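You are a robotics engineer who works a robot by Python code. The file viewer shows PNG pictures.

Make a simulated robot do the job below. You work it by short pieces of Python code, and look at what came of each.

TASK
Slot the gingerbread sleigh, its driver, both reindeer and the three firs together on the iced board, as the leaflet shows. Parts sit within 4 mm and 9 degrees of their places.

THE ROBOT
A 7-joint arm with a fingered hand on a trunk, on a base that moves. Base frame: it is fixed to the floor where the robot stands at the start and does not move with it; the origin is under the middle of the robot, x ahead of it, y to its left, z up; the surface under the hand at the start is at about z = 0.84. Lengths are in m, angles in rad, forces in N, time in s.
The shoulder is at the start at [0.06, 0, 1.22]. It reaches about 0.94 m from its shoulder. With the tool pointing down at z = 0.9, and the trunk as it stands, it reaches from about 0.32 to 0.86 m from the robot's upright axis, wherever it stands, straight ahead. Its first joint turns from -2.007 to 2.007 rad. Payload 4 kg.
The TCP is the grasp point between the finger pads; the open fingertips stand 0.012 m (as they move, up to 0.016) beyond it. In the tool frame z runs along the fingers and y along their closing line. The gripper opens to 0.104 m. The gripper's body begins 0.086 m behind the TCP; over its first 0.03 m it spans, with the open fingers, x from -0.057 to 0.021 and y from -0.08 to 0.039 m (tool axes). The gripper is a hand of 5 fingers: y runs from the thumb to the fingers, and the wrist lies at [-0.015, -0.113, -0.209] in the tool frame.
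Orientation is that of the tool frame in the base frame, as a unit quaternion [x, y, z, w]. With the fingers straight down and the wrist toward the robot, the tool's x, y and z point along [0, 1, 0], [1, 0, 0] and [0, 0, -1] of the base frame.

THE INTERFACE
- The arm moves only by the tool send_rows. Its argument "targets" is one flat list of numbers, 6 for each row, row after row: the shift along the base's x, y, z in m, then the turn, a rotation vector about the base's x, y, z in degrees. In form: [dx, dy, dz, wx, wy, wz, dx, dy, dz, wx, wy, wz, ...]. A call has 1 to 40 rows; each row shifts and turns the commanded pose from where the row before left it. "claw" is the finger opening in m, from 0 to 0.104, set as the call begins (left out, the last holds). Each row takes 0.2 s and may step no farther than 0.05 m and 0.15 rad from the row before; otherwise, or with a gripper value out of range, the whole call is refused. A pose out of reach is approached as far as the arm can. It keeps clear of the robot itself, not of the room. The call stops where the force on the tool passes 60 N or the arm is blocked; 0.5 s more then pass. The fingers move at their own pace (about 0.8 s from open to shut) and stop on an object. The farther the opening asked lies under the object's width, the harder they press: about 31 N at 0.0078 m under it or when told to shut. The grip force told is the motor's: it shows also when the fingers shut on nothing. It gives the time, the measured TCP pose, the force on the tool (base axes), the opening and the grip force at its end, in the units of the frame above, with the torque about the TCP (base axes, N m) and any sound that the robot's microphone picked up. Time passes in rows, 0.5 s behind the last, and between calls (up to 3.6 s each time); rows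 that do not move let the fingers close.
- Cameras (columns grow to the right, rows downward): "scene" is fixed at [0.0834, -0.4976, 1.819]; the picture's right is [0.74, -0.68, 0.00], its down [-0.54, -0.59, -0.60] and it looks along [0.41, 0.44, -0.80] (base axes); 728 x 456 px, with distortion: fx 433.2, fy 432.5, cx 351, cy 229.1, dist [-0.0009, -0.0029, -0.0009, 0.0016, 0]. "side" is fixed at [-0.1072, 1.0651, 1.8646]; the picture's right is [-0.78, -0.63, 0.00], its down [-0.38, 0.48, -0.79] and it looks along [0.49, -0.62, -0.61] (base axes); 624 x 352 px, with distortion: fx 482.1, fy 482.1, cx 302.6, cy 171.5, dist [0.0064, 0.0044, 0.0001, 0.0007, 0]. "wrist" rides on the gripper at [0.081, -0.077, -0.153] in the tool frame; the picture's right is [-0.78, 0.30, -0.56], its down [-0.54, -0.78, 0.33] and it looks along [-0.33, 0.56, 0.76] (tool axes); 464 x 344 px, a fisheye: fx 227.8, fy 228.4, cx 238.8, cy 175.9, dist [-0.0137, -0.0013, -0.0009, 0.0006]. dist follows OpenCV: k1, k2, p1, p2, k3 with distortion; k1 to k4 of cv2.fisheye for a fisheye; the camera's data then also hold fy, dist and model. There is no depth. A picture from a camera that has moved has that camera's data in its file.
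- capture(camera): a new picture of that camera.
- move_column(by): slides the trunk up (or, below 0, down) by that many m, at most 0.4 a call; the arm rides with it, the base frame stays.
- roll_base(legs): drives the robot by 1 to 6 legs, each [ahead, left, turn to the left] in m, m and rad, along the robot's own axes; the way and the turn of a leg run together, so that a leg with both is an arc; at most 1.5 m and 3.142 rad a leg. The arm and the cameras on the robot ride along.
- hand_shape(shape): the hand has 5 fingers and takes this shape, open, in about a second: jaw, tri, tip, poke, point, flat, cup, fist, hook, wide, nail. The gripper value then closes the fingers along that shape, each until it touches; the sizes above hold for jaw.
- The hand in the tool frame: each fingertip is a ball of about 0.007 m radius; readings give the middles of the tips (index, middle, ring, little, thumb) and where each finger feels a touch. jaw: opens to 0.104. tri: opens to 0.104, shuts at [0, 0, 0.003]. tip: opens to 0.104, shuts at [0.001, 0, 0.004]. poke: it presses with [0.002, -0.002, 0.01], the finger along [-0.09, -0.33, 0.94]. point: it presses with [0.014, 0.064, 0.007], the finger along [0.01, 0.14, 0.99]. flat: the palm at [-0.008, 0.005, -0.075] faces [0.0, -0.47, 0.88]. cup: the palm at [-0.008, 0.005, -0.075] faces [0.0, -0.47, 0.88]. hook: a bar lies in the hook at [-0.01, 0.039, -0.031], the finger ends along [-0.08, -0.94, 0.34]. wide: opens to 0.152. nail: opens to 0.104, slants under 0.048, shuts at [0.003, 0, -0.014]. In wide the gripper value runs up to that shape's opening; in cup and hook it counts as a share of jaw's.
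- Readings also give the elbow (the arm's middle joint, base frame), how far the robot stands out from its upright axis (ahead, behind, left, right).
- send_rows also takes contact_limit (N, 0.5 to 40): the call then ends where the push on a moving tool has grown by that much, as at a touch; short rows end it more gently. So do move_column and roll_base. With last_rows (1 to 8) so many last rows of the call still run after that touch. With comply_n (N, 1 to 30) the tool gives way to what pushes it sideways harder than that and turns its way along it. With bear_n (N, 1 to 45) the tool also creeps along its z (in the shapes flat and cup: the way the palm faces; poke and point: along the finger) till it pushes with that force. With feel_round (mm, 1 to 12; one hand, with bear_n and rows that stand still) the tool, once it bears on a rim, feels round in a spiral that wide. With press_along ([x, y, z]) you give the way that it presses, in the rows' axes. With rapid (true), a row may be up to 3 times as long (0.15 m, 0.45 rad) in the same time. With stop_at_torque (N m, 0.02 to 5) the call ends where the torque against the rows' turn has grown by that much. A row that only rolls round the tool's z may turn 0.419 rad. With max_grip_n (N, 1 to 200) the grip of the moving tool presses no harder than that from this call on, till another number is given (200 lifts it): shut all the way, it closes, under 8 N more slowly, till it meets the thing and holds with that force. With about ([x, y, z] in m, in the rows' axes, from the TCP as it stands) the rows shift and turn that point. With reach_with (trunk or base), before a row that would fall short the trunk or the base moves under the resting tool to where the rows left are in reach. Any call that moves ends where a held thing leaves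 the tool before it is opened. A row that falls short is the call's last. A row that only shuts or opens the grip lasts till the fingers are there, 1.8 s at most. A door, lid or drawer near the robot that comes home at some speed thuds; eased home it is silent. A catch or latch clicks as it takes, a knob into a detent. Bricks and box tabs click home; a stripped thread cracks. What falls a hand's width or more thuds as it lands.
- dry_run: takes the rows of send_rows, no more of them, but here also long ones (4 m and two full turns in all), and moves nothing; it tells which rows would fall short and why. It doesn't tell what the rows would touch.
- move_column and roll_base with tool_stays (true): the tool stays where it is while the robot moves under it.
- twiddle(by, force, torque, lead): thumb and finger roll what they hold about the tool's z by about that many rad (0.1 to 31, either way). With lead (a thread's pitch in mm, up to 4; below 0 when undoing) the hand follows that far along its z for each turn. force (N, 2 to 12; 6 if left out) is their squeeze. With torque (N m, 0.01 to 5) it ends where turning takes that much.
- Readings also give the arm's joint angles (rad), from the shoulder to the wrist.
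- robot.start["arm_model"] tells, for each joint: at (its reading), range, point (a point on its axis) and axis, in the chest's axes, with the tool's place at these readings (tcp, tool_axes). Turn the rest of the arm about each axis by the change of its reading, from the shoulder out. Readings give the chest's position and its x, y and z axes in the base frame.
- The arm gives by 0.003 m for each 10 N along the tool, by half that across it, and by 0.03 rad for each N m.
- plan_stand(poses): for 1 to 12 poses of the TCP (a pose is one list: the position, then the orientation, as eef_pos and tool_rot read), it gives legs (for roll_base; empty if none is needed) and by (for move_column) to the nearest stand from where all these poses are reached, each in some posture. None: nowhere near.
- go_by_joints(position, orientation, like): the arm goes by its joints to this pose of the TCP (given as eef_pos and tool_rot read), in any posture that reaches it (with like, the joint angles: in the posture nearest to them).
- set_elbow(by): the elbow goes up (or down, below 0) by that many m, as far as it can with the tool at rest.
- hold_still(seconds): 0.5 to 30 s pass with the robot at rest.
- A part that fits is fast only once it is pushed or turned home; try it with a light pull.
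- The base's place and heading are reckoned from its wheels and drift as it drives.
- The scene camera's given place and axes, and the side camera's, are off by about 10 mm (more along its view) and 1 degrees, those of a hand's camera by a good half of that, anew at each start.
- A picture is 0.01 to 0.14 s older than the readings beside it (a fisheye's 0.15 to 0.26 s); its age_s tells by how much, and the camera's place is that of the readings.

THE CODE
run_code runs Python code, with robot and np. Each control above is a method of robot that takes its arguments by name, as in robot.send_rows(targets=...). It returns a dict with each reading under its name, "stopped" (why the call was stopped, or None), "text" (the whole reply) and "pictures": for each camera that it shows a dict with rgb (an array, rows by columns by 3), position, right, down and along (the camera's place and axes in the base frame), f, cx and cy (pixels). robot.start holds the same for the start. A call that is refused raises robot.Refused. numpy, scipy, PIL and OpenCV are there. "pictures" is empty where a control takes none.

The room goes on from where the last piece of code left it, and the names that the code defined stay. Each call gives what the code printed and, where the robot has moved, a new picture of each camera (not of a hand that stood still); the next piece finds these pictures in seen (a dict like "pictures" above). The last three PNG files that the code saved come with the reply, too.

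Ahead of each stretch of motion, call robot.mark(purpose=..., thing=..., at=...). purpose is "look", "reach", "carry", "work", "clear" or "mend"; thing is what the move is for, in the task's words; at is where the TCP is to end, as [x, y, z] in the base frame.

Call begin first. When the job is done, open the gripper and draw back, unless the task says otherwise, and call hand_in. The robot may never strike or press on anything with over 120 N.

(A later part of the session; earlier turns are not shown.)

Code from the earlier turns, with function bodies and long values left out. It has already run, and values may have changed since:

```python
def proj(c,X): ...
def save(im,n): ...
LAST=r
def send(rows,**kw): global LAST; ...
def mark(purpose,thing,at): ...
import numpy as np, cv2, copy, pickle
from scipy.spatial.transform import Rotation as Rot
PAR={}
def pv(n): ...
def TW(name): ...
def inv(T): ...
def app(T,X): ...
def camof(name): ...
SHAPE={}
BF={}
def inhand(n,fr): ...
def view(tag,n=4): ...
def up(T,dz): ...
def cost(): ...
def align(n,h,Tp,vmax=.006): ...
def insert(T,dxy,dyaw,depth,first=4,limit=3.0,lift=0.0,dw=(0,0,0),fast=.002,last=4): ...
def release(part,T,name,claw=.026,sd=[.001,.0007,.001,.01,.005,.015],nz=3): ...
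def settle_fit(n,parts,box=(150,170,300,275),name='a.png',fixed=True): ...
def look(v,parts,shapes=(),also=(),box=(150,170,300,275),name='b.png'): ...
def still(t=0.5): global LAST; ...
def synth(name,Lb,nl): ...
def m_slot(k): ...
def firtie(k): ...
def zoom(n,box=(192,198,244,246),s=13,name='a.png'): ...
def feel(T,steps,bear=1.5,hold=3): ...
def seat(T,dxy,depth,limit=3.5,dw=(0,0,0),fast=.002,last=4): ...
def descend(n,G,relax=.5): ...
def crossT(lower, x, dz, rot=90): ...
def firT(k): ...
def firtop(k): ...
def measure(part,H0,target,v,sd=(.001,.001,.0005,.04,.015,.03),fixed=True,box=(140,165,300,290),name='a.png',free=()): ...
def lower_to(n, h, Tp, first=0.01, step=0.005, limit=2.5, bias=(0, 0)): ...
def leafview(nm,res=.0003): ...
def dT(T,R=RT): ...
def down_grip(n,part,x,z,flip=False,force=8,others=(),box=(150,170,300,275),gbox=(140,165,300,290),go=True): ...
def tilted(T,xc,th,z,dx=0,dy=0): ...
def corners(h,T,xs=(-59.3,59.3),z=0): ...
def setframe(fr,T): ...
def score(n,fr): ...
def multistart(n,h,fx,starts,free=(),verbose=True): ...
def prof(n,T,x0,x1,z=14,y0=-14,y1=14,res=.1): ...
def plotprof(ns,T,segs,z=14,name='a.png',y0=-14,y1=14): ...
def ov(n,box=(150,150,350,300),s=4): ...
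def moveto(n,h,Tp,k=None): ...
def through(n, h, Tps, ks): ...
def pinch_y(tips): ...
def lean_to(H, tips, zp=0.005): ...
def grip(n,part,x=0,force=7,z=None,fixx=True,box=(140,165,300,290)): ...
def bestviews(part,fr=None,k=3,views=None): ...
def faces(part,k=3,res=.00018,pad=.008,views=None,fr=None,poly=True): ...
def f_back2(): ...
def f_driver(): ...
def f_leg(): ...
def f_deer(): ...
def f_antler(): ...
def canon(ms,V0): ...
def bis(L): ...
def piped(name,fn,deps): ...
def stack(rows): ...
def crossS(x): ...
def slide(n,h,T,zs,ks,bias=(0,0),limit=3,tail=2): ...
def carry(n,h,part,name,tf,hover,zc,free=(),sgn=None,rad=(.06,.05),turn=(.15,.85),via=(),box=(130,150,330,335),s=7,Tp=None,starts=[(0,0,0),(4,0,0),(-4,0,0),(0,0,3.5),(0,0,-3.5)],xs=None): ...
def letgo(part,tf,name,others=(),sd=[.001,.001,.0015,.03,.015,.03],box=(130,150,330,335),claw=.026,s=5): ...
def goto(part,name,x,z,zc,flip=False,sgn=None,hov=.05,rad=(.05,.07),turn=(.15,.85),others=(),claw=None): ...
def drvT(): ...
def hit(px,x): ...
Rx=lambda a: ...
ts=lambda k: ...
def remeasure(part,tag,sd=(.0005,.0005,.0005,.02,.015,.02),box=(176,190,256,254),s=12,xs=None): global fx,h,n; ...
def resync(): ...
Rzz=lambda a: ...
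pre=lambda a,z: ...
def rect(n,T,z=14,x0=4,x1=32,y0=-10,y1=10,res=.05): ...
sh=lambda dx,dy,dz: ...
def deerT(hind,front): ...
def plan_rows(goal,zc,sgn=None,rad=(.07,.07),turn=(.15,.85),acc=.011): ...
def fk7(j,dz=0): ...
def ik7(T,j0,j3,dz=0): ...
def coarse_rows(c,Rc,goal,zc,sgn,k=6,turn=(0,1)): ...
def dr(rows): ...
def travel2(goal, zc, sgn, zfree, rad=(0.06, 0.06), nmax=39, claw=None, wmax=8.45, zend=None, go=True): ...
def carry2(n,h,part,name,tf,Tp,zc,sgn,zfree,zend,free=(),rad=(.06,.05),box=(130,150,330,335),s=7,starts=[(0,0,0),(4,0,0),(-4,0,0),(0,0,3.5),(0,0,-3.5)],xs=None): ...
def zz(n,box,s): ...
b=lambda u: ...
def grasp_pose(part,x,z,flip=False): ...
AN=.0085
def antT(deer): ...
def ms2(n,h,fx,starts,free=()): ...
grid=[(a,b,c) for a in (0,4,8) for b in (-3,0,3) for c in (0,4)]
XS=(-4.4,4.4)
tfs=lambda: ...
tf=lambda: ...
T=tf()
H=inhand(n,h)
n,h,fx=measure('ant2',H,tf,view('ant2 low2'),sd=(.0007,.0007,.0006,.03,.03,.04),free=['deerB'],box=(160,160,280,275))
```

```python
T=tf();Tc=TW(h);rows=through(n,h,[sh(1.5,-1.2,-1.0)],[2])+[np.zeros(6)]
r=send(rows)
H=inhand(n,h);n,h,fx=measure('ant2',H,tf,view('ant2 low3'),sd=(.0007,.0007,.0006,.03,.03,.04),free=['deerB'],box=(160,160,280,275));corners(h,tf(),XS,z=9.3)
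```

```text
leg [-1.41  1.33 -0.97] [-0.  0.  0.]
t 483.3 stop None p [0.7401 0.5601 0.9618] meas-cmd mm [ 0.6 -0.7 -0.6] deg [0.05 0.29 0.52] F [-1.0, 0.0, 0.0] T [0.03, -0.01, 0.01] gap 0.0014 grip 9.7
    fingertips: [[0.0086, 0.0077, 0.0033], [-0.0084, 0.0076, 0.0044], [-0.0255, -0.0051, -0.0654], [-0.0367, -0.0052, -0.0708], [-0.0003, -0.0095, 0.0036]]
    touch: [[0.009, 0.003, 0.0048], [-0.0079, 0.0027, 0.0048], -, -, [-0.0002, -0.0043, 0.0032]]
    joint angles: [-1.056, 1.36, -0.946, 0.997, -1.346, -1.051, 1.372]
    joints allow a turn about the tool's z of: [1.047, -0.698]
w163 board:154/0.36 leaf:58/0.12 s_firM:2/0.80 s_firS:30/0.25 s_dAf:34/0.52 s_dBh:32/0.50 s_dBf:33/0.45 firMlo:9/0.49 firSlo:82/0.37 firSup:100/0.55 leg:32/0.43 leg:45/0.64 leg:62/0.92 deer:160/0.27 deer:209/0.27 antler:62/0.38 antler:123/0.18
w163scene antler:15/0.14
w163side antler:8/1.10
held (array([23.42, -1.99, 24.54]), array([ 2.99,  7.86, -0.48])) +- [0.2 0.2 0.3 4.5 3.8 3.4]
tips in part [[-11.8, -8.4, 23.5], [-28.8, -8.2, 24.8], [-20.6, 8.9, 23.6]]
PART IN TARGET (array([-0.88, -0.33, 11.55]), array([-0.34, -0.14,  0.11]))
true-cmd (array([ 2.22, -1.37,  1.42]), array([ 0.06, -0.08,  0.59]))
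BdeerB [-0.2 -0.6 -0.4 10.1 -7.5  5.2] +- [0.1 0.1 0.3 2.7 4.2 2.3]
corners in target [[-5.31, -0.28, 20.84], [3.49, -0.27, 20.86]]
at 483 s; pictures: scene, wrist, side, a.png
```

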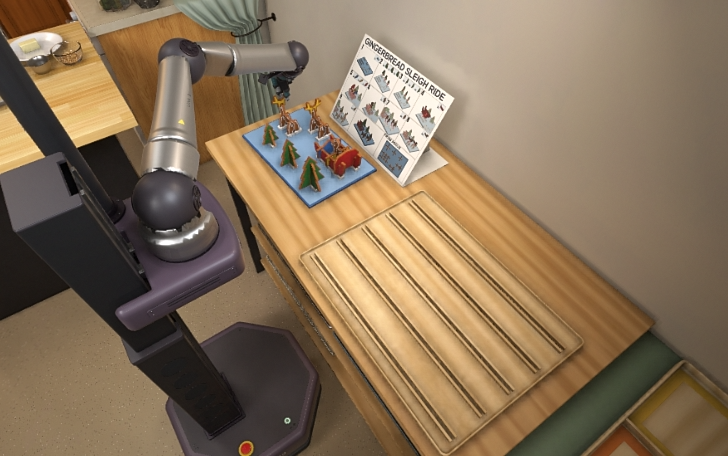

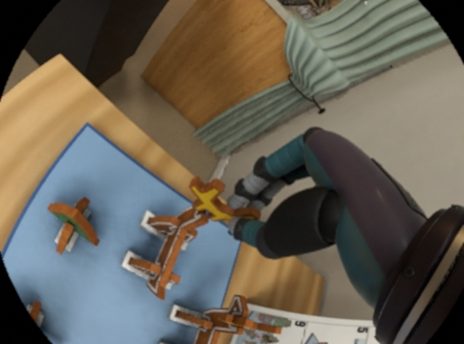

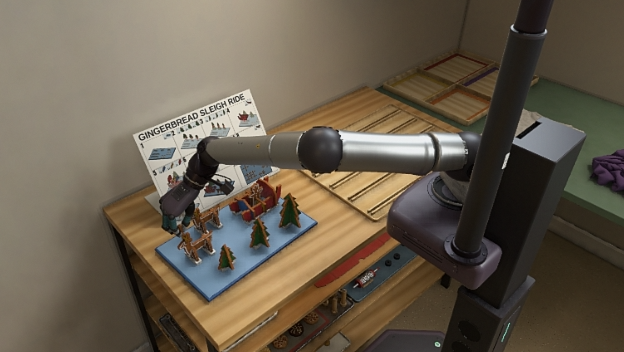

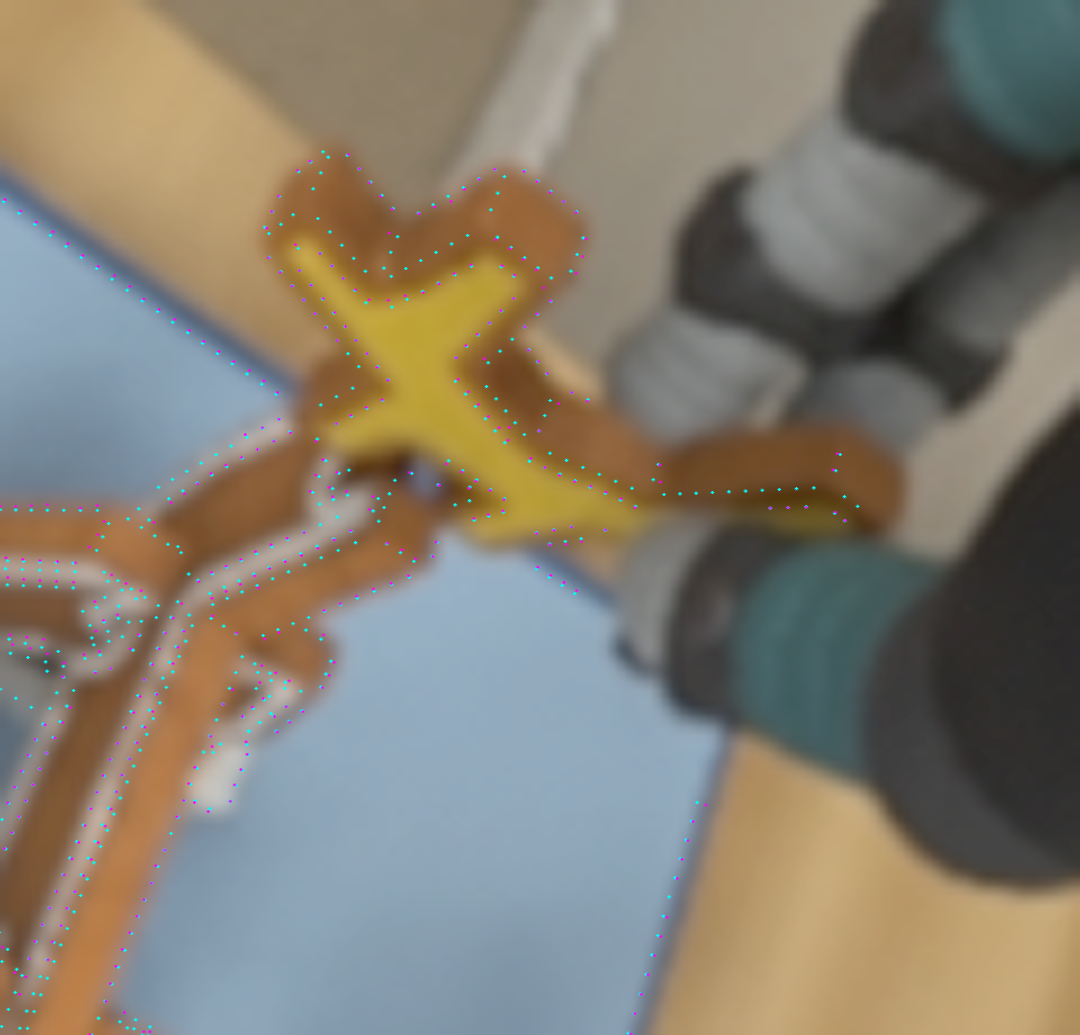

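```python
T=tf();slide(n,h,T,[11,6.5,2.2],[1,2,2],bias=(-.15,-.25),limit=1.6)
if LAST['stopped']: resync()
H=inhand(n,h);n,h,fx=measure('ant2',H,tf,view('ant2 in'),sd=(.0007,.0007,.0006,.03,.03,.04),free=['deerB'],box=(160,160,280,275));corners(h,tf(),XS,z=9.3)
```

```text
leg [-0.79  0.12 -0.51] [-0.35 -0.11 -0.11]
  leg [ 0.04 -0.03 -4.5 ] [0. 0. 0.]
  leg [ 0.04 -0.03 -4.3 ] [0. 0. 0.]
t 484.8 stop None p [0.739  0.5606 0.9539] meas-cmd mm [ 0.2 -0.2  0.8] deg [ 0.04 -0.04  0.6 ] F [0.5, -1.1, 0.2] T [-0.01, 0.0, 0.02] gap 0.0014 grip 9.9
    mean force: [-0.55, 0.44, -0.39]
    fingertips: [[0.0086, 0.0077, 0.0033], [-0.0084, 0.0076, 0.0044], [-0.0255, -0.0051, -0.0654], [-0.0367, -0.0052, -0.0708], [-0.0003, -0.0095, 0.0036]]
    touch: [[0.0092, 0.0024, 0.0044], [-0.0074, 0.0028, 0.004], -, -, [-0.0001, -0.0041, 0.0027]]
    joint angles: [-1.061, 1.37, -0.941, 1.0, -1.339, -1.037, 1.361]
    joints allow a turn about the tool's z of: [1.047, -0.698]
w164 board:151/0.34 leaf:54/0.13 s_firS:40/0.28 s_dAf:34/0.51 s_dBh:36/0.38 s_dBf:41/0.24 firMlo:6/0.72 firSlo:80/0.22 firSup:98/0.55 leg:34/0.63 leg:45/0.61 leg:56/1.37 deer:173/0.31 deer:218/0.24 antler:55/0.44 antler:108/0.24
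w164scene antler:10/0.35
w164side antler:2/1.67
held (array([23.59, -2.03, 24.51]), array([ 2.99,  8.06, -0.86])) +- [0.2 0.2 0.4 5.1 4.6 3.9]
tips in part [[-12.0, -8.4, 23.6], [-29.0, -8.0, 24.9], [-20.6, 9.0, 23.6]]
PART IN TARGET (array([ 0.53, -0.39,  2.57]), array([-0.18, -0.98,  0.24]))
true-cmd (array([ 1.1 , -0.21,  1.95]), array([ 0.07, -0.39,  0.66]))
BdeerB [ -1.   -0.3  -0.2  29.3 -10.2   8.8] +- [0.1 0.1 0.3 2.7 4.1 2.4]
corners in target [[-4.03, -0.38, 11.8], [4.77, -0.34, 11.95]]
at 485 s; pictures: scene, wrist, side, a.png
```

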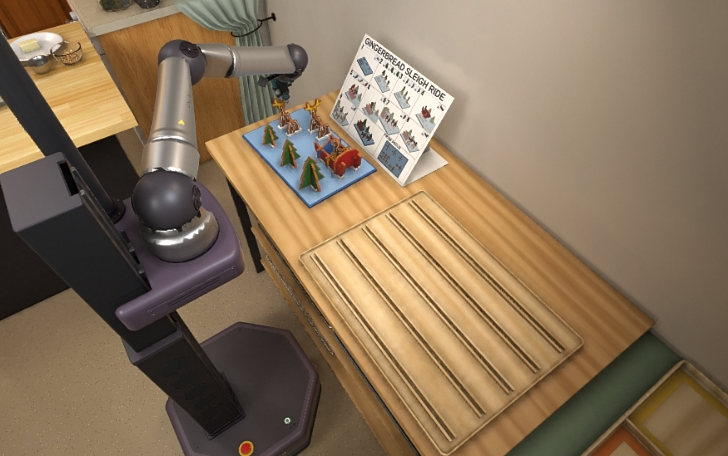

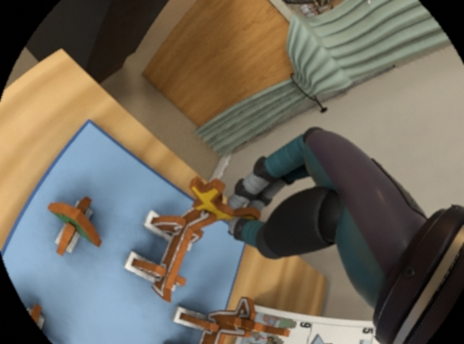

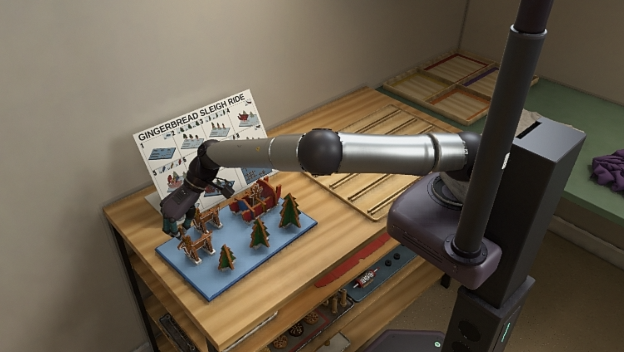

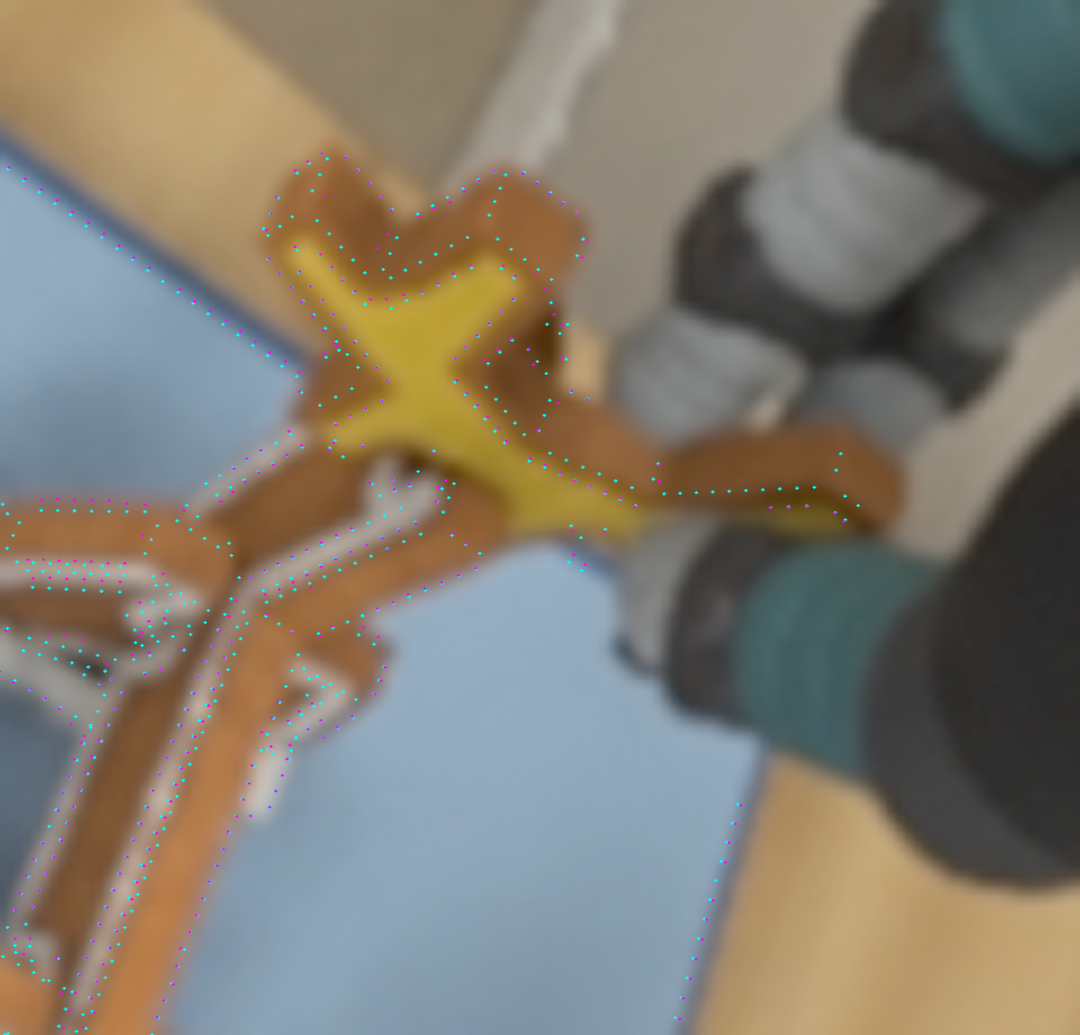

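```python
import inspect
T=tf()
mark('carry','second antlers',[0.738,0.561,0.9525])
r=slide(n,h,T,[1.3],[1],bias=(-.4,.2),limit=1.5,tail=1)
print(r['text'])
if r['stopped']: resync()
```

```text
leg [ 0.43 -0.64 -0.91] [-0.26 -0.96 -0.24]
t 485.8 stop None p [0.7418 0.5599 0.9526] meas-cmd mm [ 2.6 -0.3  0.4] deg [-0.18  0.16  0.43] F [0.8, -0.7, -0.1] T [-0.01, 0.02, -0.01] gap 0.0014 grip 10.4
    fingertips: [[0.0086, 0.0077, 0.0033], [-0.0084, 0.0076, 0.0044], [-0.0255, -0.0051, -0.0654], [-0.0367, -0.0052, -0.0708], [-0.0003, -0.0095, 0.0036]]
    touch: [[0.0088, 0.0026, 0.0036], [-0.0086, 0.0028, 0.005], -, -, [-0.0002, -0.0038, 0.0035]]
    joint angles: [-1.07, 1.368, -0.944, 1.011, -1.337, -1.019, 1.356]
    joints allow a turn about the tool's z of: [1.047, -0.698]
clock: 485.8
eef_pos: [0.7418, 0.5599, 0.9526]
tool_rot: [0.055, 0.995, 0.015, 0.081]
ft_force: [0.8, -0.7, -0.1]
ft_torque: [-0.01, 0.02, -0.01]
finger_gap: 0.0014
grip_force: 10.4
shape: tri
fingertips: [[0.0086, 0.0077, 0.0033], [-0.0084, 0.0076, 0.0044], [-0.0255, -0.0051, -0.0654], [-0.0367, -0.0052, -0.0708], [-0.0003, -0.0095, 0.0036]]
touch: [[0.0088, 0.0026, 0.0036], [-0.0086, 0.0028, 0.005], -, -, [-0.0002, -0.0038, 0.0035]]
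joint angles: [-1.07, 1.368, -0.944, 1.011, -1.337, -1.019, 1.356]
elbow: [0.3869, 0.4085, 1.2914]
joints allow a turn about the tool's z of: [1.047, -0.698]
trunk travel left (down, up): [-0.802, 0.188]
robot x, y, heading: [0.1196, 0.1413, -0.138]
stands out: [0.603, 0.276, 0.549, 0.276]
chest position: [0.1238, 0.1434, 1.2215]
chest axes: [[0.9902, -0.1399, -0.0016], [0.1399, 0.9902, -0.0024], [0.0019, 0.0022, 1.0]]
at 486 s; pictures: scene, wrist, side
```

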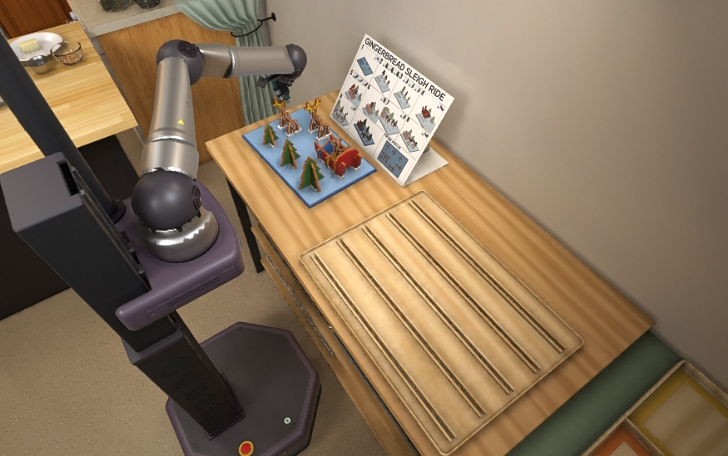

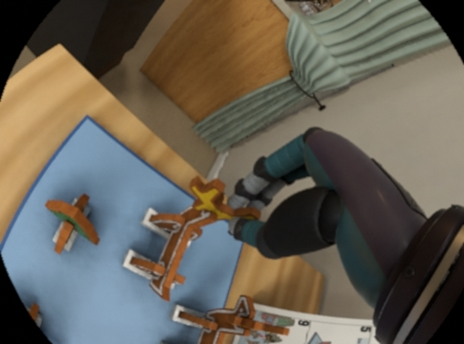

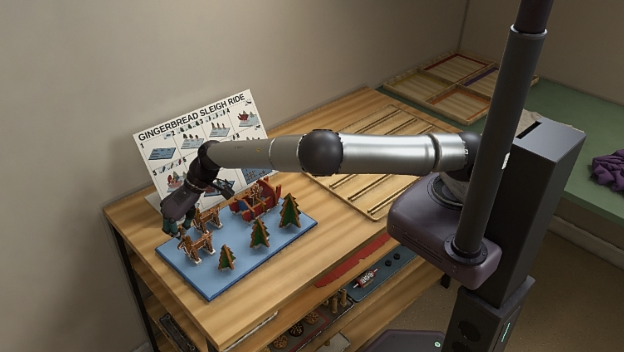

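```python
H0=inhand(n,h)
v=view('ant2 lowered')
n,h,fx=measure('ant2',H0,tf,v,sd=(.0007,.0007,.0005,.03,.015,.03),box=(150,155,290,300),free=['deerB'])
print('deerB',dT(inv(deerT('deerB'))@TW(BF['deerB']),np.eye(3)))
r=LAST;print(r['eef_pos'],r['ft_force'])
```

```text
w165 board:148/0.30 leaf:53/0.13 s_firS:40/0.23 s_dAf:38/0.56 s_dBh:38/0.53 s_dBf:36/0.34 firMlo:5/0.49 firSlo:69/0.31 firSup:95/0.52 leg:37/0.33 leg:47/0.47 leg:60/0.66 deer:176/0.31 deer:240/0.25 antler:54/0.49 antler:111/0.23
w165scene antler:10/0.12
w165side antler:2/1.59
held (array([23.56, -1.98, 24.34]), array([ 2.85,  7.99, -0.53])) +- [0.2 0.2 0.3 4.5 4.2 3.7]
tips in part [[-11.9, -8.5, 23.4], [-28.9, -8.2, 24.6], [-20.7, 8.8, 23.4]]
PART IN TARGET (array([-0.49, -0.15,  1.16]), array([0.26, 1.8 , 0.09]))
true-cmd (array([ 2.5 , -0.37,  1.37]), array([-0.1 , -0.35,  0.43]))
BdeerB [-0.8 -0.7 -0.7 -1.3 -5.5 -2.4] +- [0.1 0.1 0.2 2.6 3.9 2.4]
Traceback (most recent call last):
  File "code224", line 4, in <module>
    print('deerB',dT(inv(deerT('deerB'))@TW(BF['deerB']),np.eye(3)))
                         ~~~~~^^^^^^^^^
TypeError: deerT() missing 1 required positional argument: 'front'
at 486 s; pictures: a.png
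```

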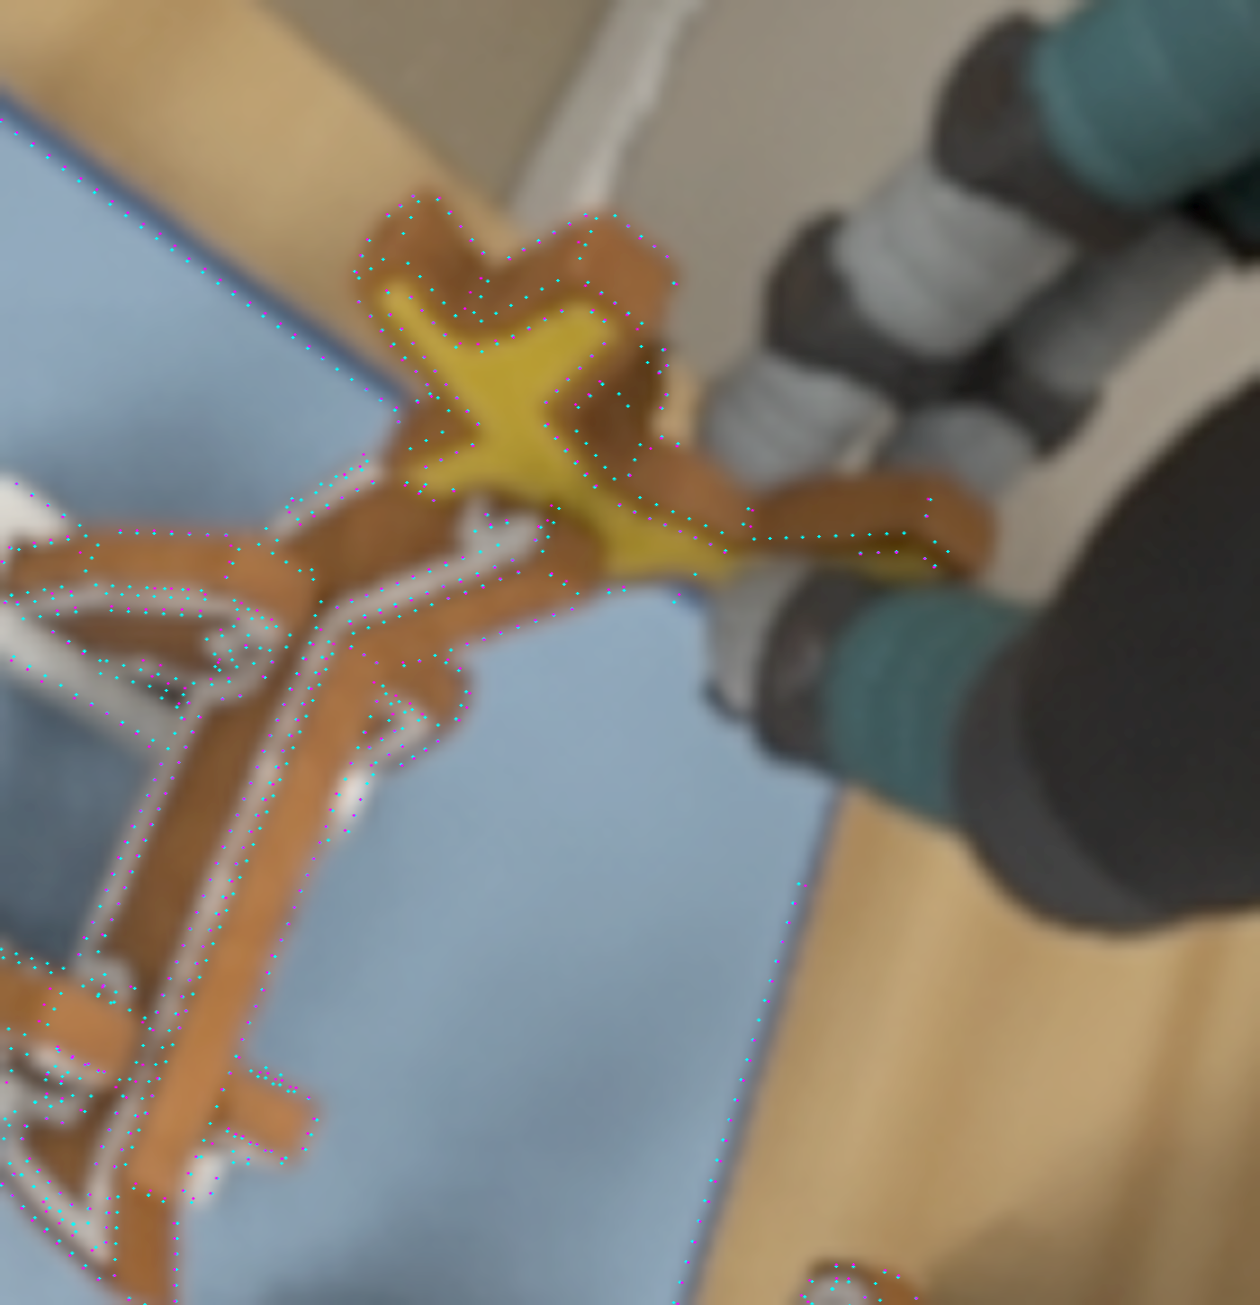

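```python
n,p,w=letgo('ant2',tf,'second antlers',claw=.02,box=(150,155,290,300),s=9,others=['deerB'],sd=[.0015,.0015,.002,.06,.06,.08])
print(LAST['eef_pos'],LAST['ft_force'],LAST['touch'])
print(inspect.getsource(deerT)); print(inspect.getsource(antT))
```

```text
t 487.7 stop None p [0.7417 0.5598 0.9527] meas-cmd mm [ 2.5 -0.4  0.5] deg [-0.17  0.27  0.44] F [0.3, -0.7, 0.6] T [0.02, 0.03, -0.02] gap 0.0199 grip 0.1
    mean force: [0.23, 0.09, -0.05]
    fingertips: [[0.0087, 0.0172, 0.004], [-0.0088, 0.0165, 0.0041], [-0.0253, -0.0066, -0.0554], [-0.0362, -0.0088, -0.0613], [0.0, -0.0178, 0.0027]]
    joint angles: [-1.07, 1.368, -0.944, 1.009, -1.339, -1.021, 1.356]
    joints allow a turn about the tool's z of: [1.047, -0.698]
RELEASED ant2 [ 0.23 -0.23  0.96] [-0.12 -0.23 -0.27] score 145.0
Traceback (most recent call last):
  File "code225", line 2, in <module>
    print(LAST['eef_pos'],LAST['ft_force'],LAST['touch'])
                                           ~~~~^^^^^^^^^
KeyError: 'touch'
at 488 s; pictures: scene, wrist, side, a.png
```

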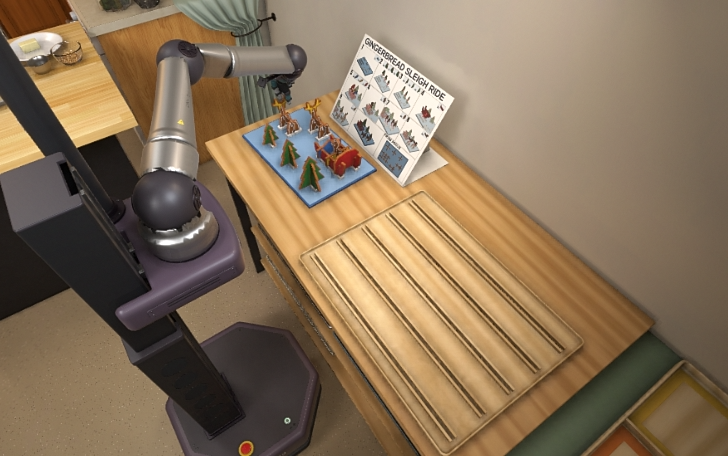

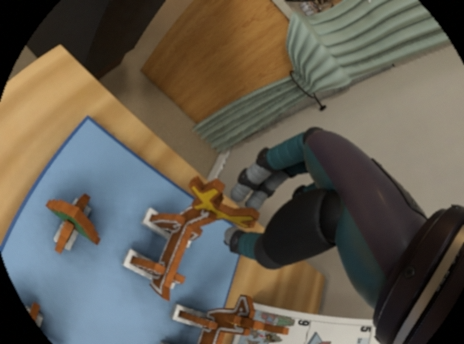

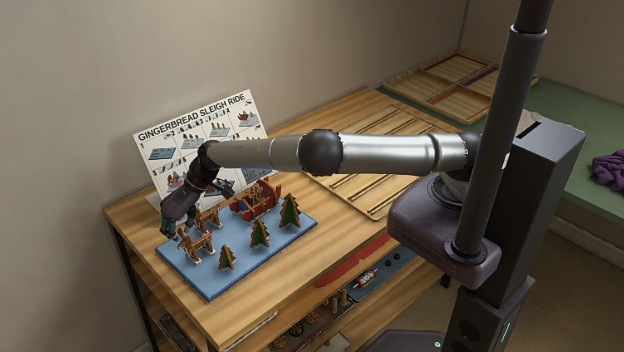

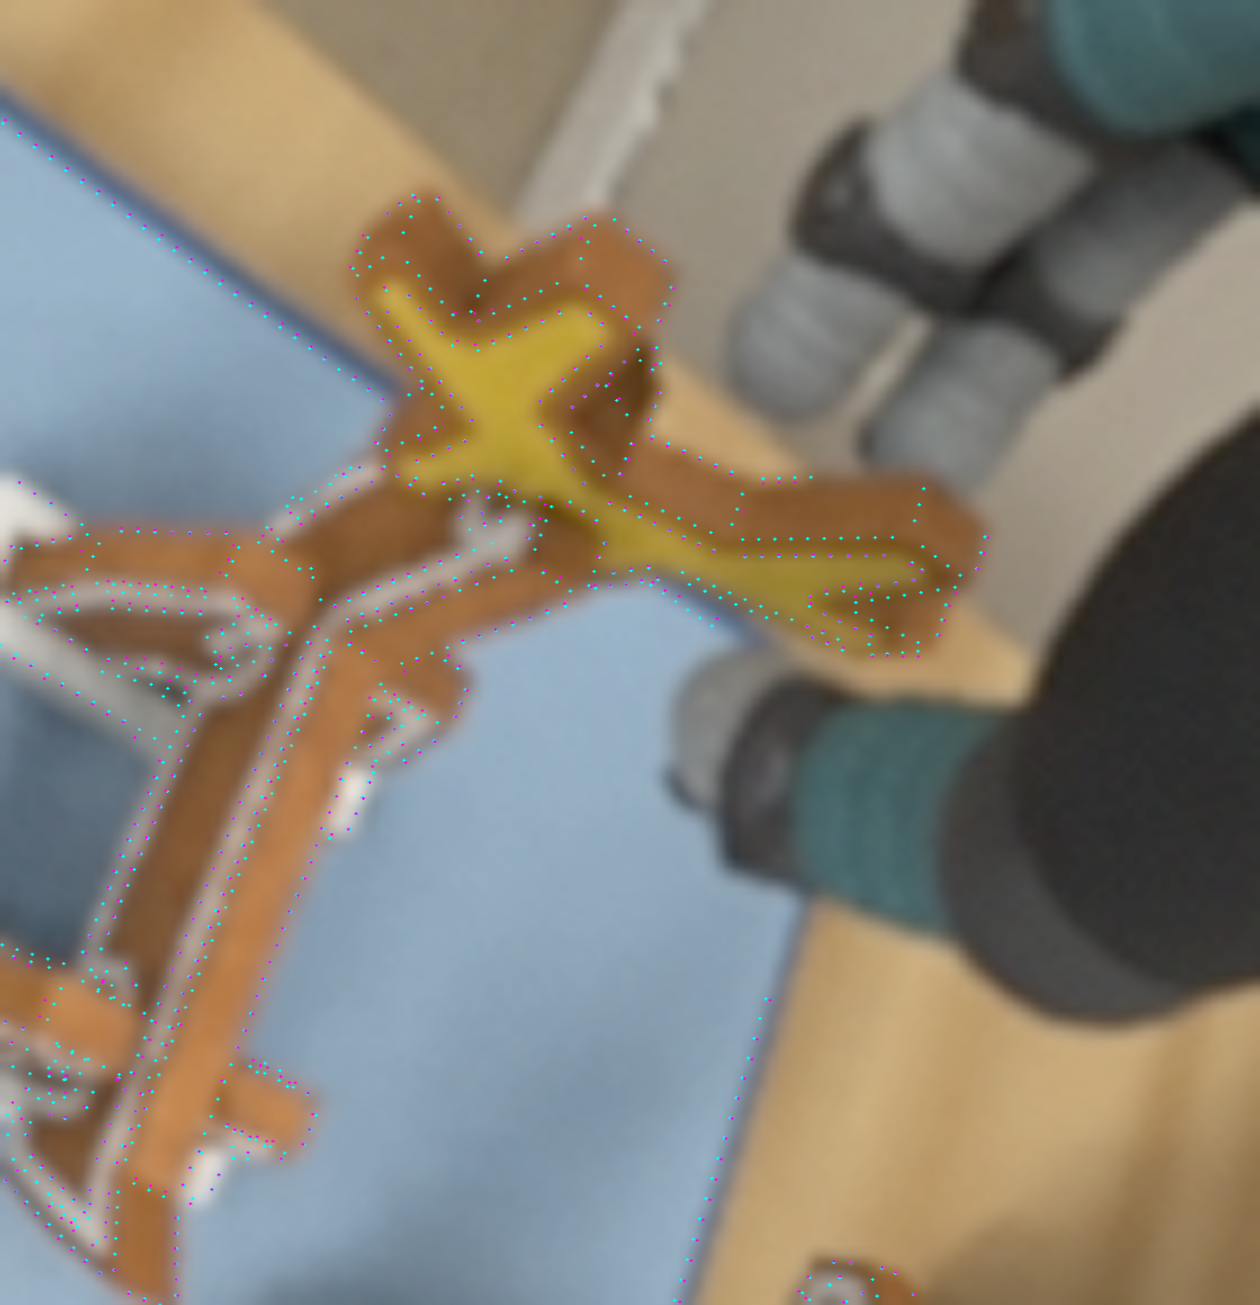

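```python
print(BF)
for k in BF:
    T=inv(TW('board'))@TW(BF[k]) if 'board' in PAR or True else None
    print(k,(T[:3,3]*1e3).round(1),np.degrees(Rot.from_matrix(T[:3,:3]).as_euler('zyx')).round(1))
```

```text
{'firLlo': 'BfirLlo', 'firMlo': 'BfirMlo', 'firSlo': 'BfirSlo', 'firLup': 'BfirLup', 'firMup': 'BfirMup', 'firSup': 'BfirSup', 'slA': 'BslA', 'slB': 'BslB', 'seat': 'Bseat', 'dash': 'Bdash', 'back': 'Bback', 'driver': 'Bdriver', 'leg1': 'Bleg1', 'leg2': 'Bleg2', 'leg3': 'Bleg3', 'leg4': 'Bleg4', 'deerA': 'BdeerA', 'deerB': 'BdeerB', 'ant1': 'Bant1', 'ant2': 'Bant2'}
firLlo [ -74.7 -139.9    4.9] [90.2  0.2  0.2]
firMlo [-74.7 -20.    4.5] [89.8  0.4 -0.5]
firSlo [-75.1 100.5   5.2] [90.1 -0.4  0.3]
firLup [ -75.1 -140.1   17. ] [178.    0.2   0.4]
firMup [-74.4 -19.6  17.3] [-177.9   -0.2    0.7]
firSup [-74.9  99.9  18. ] [176.9  -0.4  -0.1]
slA [  16.1 -110.1    5.6] [-89.8  -0.6   0. ]
slB [  75.2 -110.5    5.4] [-90.4   0.2  -0.1]
seat [  45.7 -110.    21.8] [-179.7   -0.6    2.4]
dash [ 45.2 -65.   21.6] [179.5   0.2   0.9]
back [  46.3 -154.9   20.8] [180.   -0.4   0.6]
driver [  45.5 -110.8   27.6] [90.5 -0.5  0. ]
leg1 [85.6 21.5  5.8] [178.7  -0.2  -0.1]
leg2 [85.6 69.4  5.1] [179.2   0.    0.3]
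leg3 [ 15.1 101.4   5.8] [179.3   0.2   0.6]
leg4 [ 15.  148.3   5.3] [180.   -0.5  -0.2]
deerA [85.8 44.5 33. ] [-90.1  -0.2   0.1]
deerB [ 14.1 124.7  33.2] [-90.4  -0.3  -0.2]
ant1 [86.3 80.6 71.9] [179.3  -0.   -0.1]
ant2 [ 13.9 161.2  72.9] [179.3  -0.   -0.1]
at 488 s; pictures: none, as the robot has not moved
```

```python
for k in ('leg','deer','antler'):
    try: print(k,(pv(k)*1e3).round(1))
    except Exception as e: print(k,e)
print(AN)
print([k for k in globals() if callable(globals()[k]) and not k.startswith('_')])
```

```text
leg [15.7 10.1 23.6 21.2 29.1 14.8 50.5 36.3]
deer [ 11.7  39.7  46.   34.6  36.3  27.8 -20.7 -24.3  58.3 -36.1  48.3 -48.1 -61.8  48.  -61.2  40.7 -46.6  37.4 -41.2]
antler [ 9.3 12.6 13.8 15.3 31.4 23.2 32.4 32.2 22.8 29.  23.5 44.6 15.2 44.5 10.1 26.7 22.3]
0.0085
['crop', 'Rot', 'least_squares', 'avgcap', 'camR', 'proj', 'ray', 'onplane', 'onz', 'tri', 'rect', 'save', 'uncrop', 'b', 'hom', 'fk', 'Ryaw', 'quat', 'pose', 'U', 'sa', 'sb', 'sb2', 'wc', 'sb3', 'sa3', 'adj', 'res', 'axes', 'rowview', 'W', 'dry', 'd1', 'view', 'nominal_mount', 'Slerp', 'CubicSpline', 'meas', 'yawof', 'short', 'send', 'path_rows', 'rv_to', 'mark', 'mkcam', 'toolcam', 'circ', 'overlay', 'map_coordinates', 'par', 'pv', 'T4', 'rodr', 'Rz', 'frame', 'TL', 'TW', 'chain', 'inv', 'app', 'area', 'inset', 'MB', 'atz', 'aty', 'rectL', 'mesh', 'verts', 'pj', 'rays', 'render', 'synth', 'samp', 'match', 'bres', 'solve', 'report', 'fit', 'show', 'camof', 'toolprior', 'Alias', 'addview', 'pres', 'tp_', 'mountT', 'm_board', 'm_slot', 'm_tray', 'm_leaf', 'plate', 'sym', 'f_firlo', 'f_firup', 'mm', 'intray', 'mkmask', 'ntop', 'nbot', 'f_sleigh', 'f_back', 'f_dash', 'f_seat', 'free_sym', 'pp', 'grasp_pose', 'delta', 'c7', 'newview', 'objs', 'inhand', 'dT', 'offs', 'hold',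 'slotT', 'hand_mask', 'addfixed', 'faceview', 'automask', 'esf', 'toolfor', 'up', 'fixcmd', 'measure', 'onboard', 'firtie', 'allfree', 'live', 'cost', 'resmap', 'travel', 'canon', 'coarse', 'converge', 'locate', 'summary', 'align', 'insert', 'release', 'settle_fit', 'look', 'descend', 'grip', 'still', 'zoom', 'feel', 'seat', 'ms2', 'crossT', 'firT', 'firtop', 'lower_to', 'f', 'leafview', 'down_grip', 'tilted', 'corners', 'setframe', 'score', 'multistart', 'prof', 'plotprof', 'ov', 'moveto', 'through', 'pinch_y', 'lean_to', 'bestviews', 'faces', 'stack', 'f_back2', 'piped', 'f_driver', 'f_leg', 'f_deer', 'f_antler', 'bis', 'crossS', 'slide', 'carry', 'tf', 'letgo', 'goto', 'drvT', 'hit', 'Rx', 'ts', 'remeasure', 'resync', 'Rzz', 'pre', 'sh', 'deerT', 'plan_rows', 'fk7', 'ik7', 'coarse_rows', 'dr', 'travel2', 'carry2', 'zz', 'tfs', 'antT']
at 488 s; pictures: none, as the robot has not moved
```

```python
rows=[]
for part in ('leg1','leg2','leg3','leg4'):
    try: rows.append(faces(part,k=4,res=.00016,poly=True))
    except Exception as e: print(part,e)
save(stack(rows),'a.png')
rows=[]
for part in ('leg1','leg2','leg3','leg4'):
    try: rows.append(faces(part,k=4,res=.00016,fr=BF[part],poly=True))
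    except Exception as e: print(part,e)
save(stack(rows),'b.png')
```

```text
leg1 [(1102, 'w96', 1), (1049, 'w69', 1), (1030, 'w68', 1), (620, 'w95', 1)]
leg1 unhashable type: 'dict'
leg2 [(1251, 'w52', -1), (1243, 'w51', -1), (904, 'w61', -1), (904, 'w60', -1)]
leg2 unhashable type: 'dict'
leg3 [(779, 'w52', -1), (763, 'w51', -1), (702, 'w61', -1), (669, 'w60', -1)]
leg3 unhashable type: 'dict'
leg4 [(508, 'w120', 1), (461, 'w121', 1), (404, 'w59', -1), (251, 'w111', 1)]
leg4 unhashable type: 'dict'
Traceback (most recent call last):
  File "code229", line 5, in <module>
    save(stack(rows),'a.png')
         ~~~~~^^^^^^
  File "code116", line 3, in stack
    R_=[np.hstack([np.pad(i,((max(j.shape[0] for j in r)-i.shape[0],0),(0,2),(0,0))) for i in r]) for r in rows];w=max(r.shape[1] for r in R_)
                                                                                                                   ~~~^^^^^^^^^^^^^^^^^^^^^^^^
ValueError: max() iterable argument is empty
at 488 s; pictures: none, as the robot has not moved
```

```python
import traceback
try: faces('leg1',k=2)
except Exception: traceback.print_exc()
print(type(grid),type(rect),type(camof))
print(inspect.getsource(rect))
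```

```text
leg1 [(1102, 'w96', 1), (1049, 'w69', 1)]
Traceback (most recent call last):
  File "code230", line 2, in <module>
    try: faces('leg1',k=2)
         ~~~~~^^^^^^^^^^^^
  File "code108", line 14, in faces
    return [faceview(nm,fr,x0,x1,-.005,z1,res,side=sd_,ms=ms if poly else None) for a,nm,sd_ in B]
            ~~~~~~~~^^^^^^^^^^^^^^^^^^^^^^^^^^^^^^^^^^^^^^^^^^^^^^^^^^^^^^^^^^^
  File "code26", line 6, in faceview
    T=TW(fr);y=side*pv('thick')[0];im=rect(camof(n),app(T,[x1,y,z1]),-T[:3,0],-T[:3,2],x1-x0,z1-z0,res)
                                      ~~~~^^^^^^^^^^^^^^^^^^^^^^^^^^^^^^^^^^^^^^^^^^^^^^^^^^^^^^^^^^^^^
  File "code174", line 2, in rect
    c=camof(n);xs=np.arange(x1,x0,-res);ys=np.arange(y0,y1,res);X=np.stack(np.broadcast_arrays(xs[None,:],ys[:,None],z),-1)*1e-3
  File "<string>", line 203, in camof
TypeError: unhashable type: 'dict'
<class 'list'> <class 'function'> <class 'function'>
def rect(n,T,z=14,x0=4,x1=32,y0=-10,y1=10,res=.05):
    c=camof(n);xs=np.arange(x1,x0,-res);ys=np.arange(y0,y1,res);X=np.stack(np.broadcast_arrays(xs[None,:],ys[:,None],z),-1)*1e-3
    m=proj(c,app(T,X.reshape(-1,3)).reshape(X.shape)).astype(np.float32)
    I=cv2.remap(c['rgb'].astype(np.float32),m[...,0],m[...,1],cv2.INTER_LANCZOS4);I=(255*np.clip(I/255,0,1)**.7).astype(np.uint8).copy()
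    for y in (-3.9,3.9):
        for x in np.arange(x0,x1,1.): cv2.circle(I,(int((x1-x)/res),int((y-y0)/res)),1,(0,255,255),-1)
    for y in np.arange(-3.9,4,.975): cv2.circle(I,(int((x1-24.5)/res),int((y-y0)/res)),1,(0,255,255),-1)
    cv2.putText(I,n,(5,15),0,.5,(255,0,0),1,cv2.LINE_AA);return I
at 488 s; pictures: none, as the robot has not moved
```

```python
def fv(nm,fr,x0,x1,z0,z1,res,side,ms=None,gamma=.65):
    T=TW(fr);y=side*pv('thick')[0];c=camof(nm)
    xs=np.arange(x0,x1,res);zs=np.arange(z1,z0,-res)
    X=np.stack(np.broadcast_arrays(xs[None,:],y,zs[:,None]),-1)
    m=proj(c,app(T,X.reshape(-1,3)).reshape(X.shape)).astype(np.float32)
    I=cv2.remap(c['rgb'].astype(np.float32),m[...,0],m[...,1],cv2.INTER_LANCZOS4);I=np.ascontiguousarray((255*np.clip(I/255,0,1)**gamma).astype(np.uint8))
    if ms:
        L=SHAPE[ms]();L2=np.vstack([L,L[:1]])
        for a_,b_ in zip(L2[:-1],L2[1:]):
            k=max(1,int(np.linalg.norm(b_-a_)/.0012))
            for t_ in np.arange(k)/k:
                q=a_+(b_-a_)*t_;cv2.circle(I,(int((q[0]-x0)/res),int((z1-q[1])/res)),1,(0,255,255),-1)
    cv2.putText(I,nm,(5,15),0,.5,(255,0,0),1,cv2.LINE_AA);return I
rows=[]
for part in ('leg1','leg2','leg3','leg4'):
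    B=bestviews(part,'T'+part,4);rows.append([fv(nm,'T'+part,-.03,.03,-.003,.058,.000135,s_,'leg') for a_,nm,s_ in B])
save(stack(rows),'a.png')
rows=[]
for part in ('leg1','leg2','leg3','leg4'):
    B=bestviews(part,BF[part],4);rows.append([fv(nm,BF[part],-.03,.03,-.003,.058,.000135,s_,'leg') for a_,nm,s_ in B])
save(stack(rows),'b.png')
```

```text
at 488 s; pictures: a.png, b.png
```

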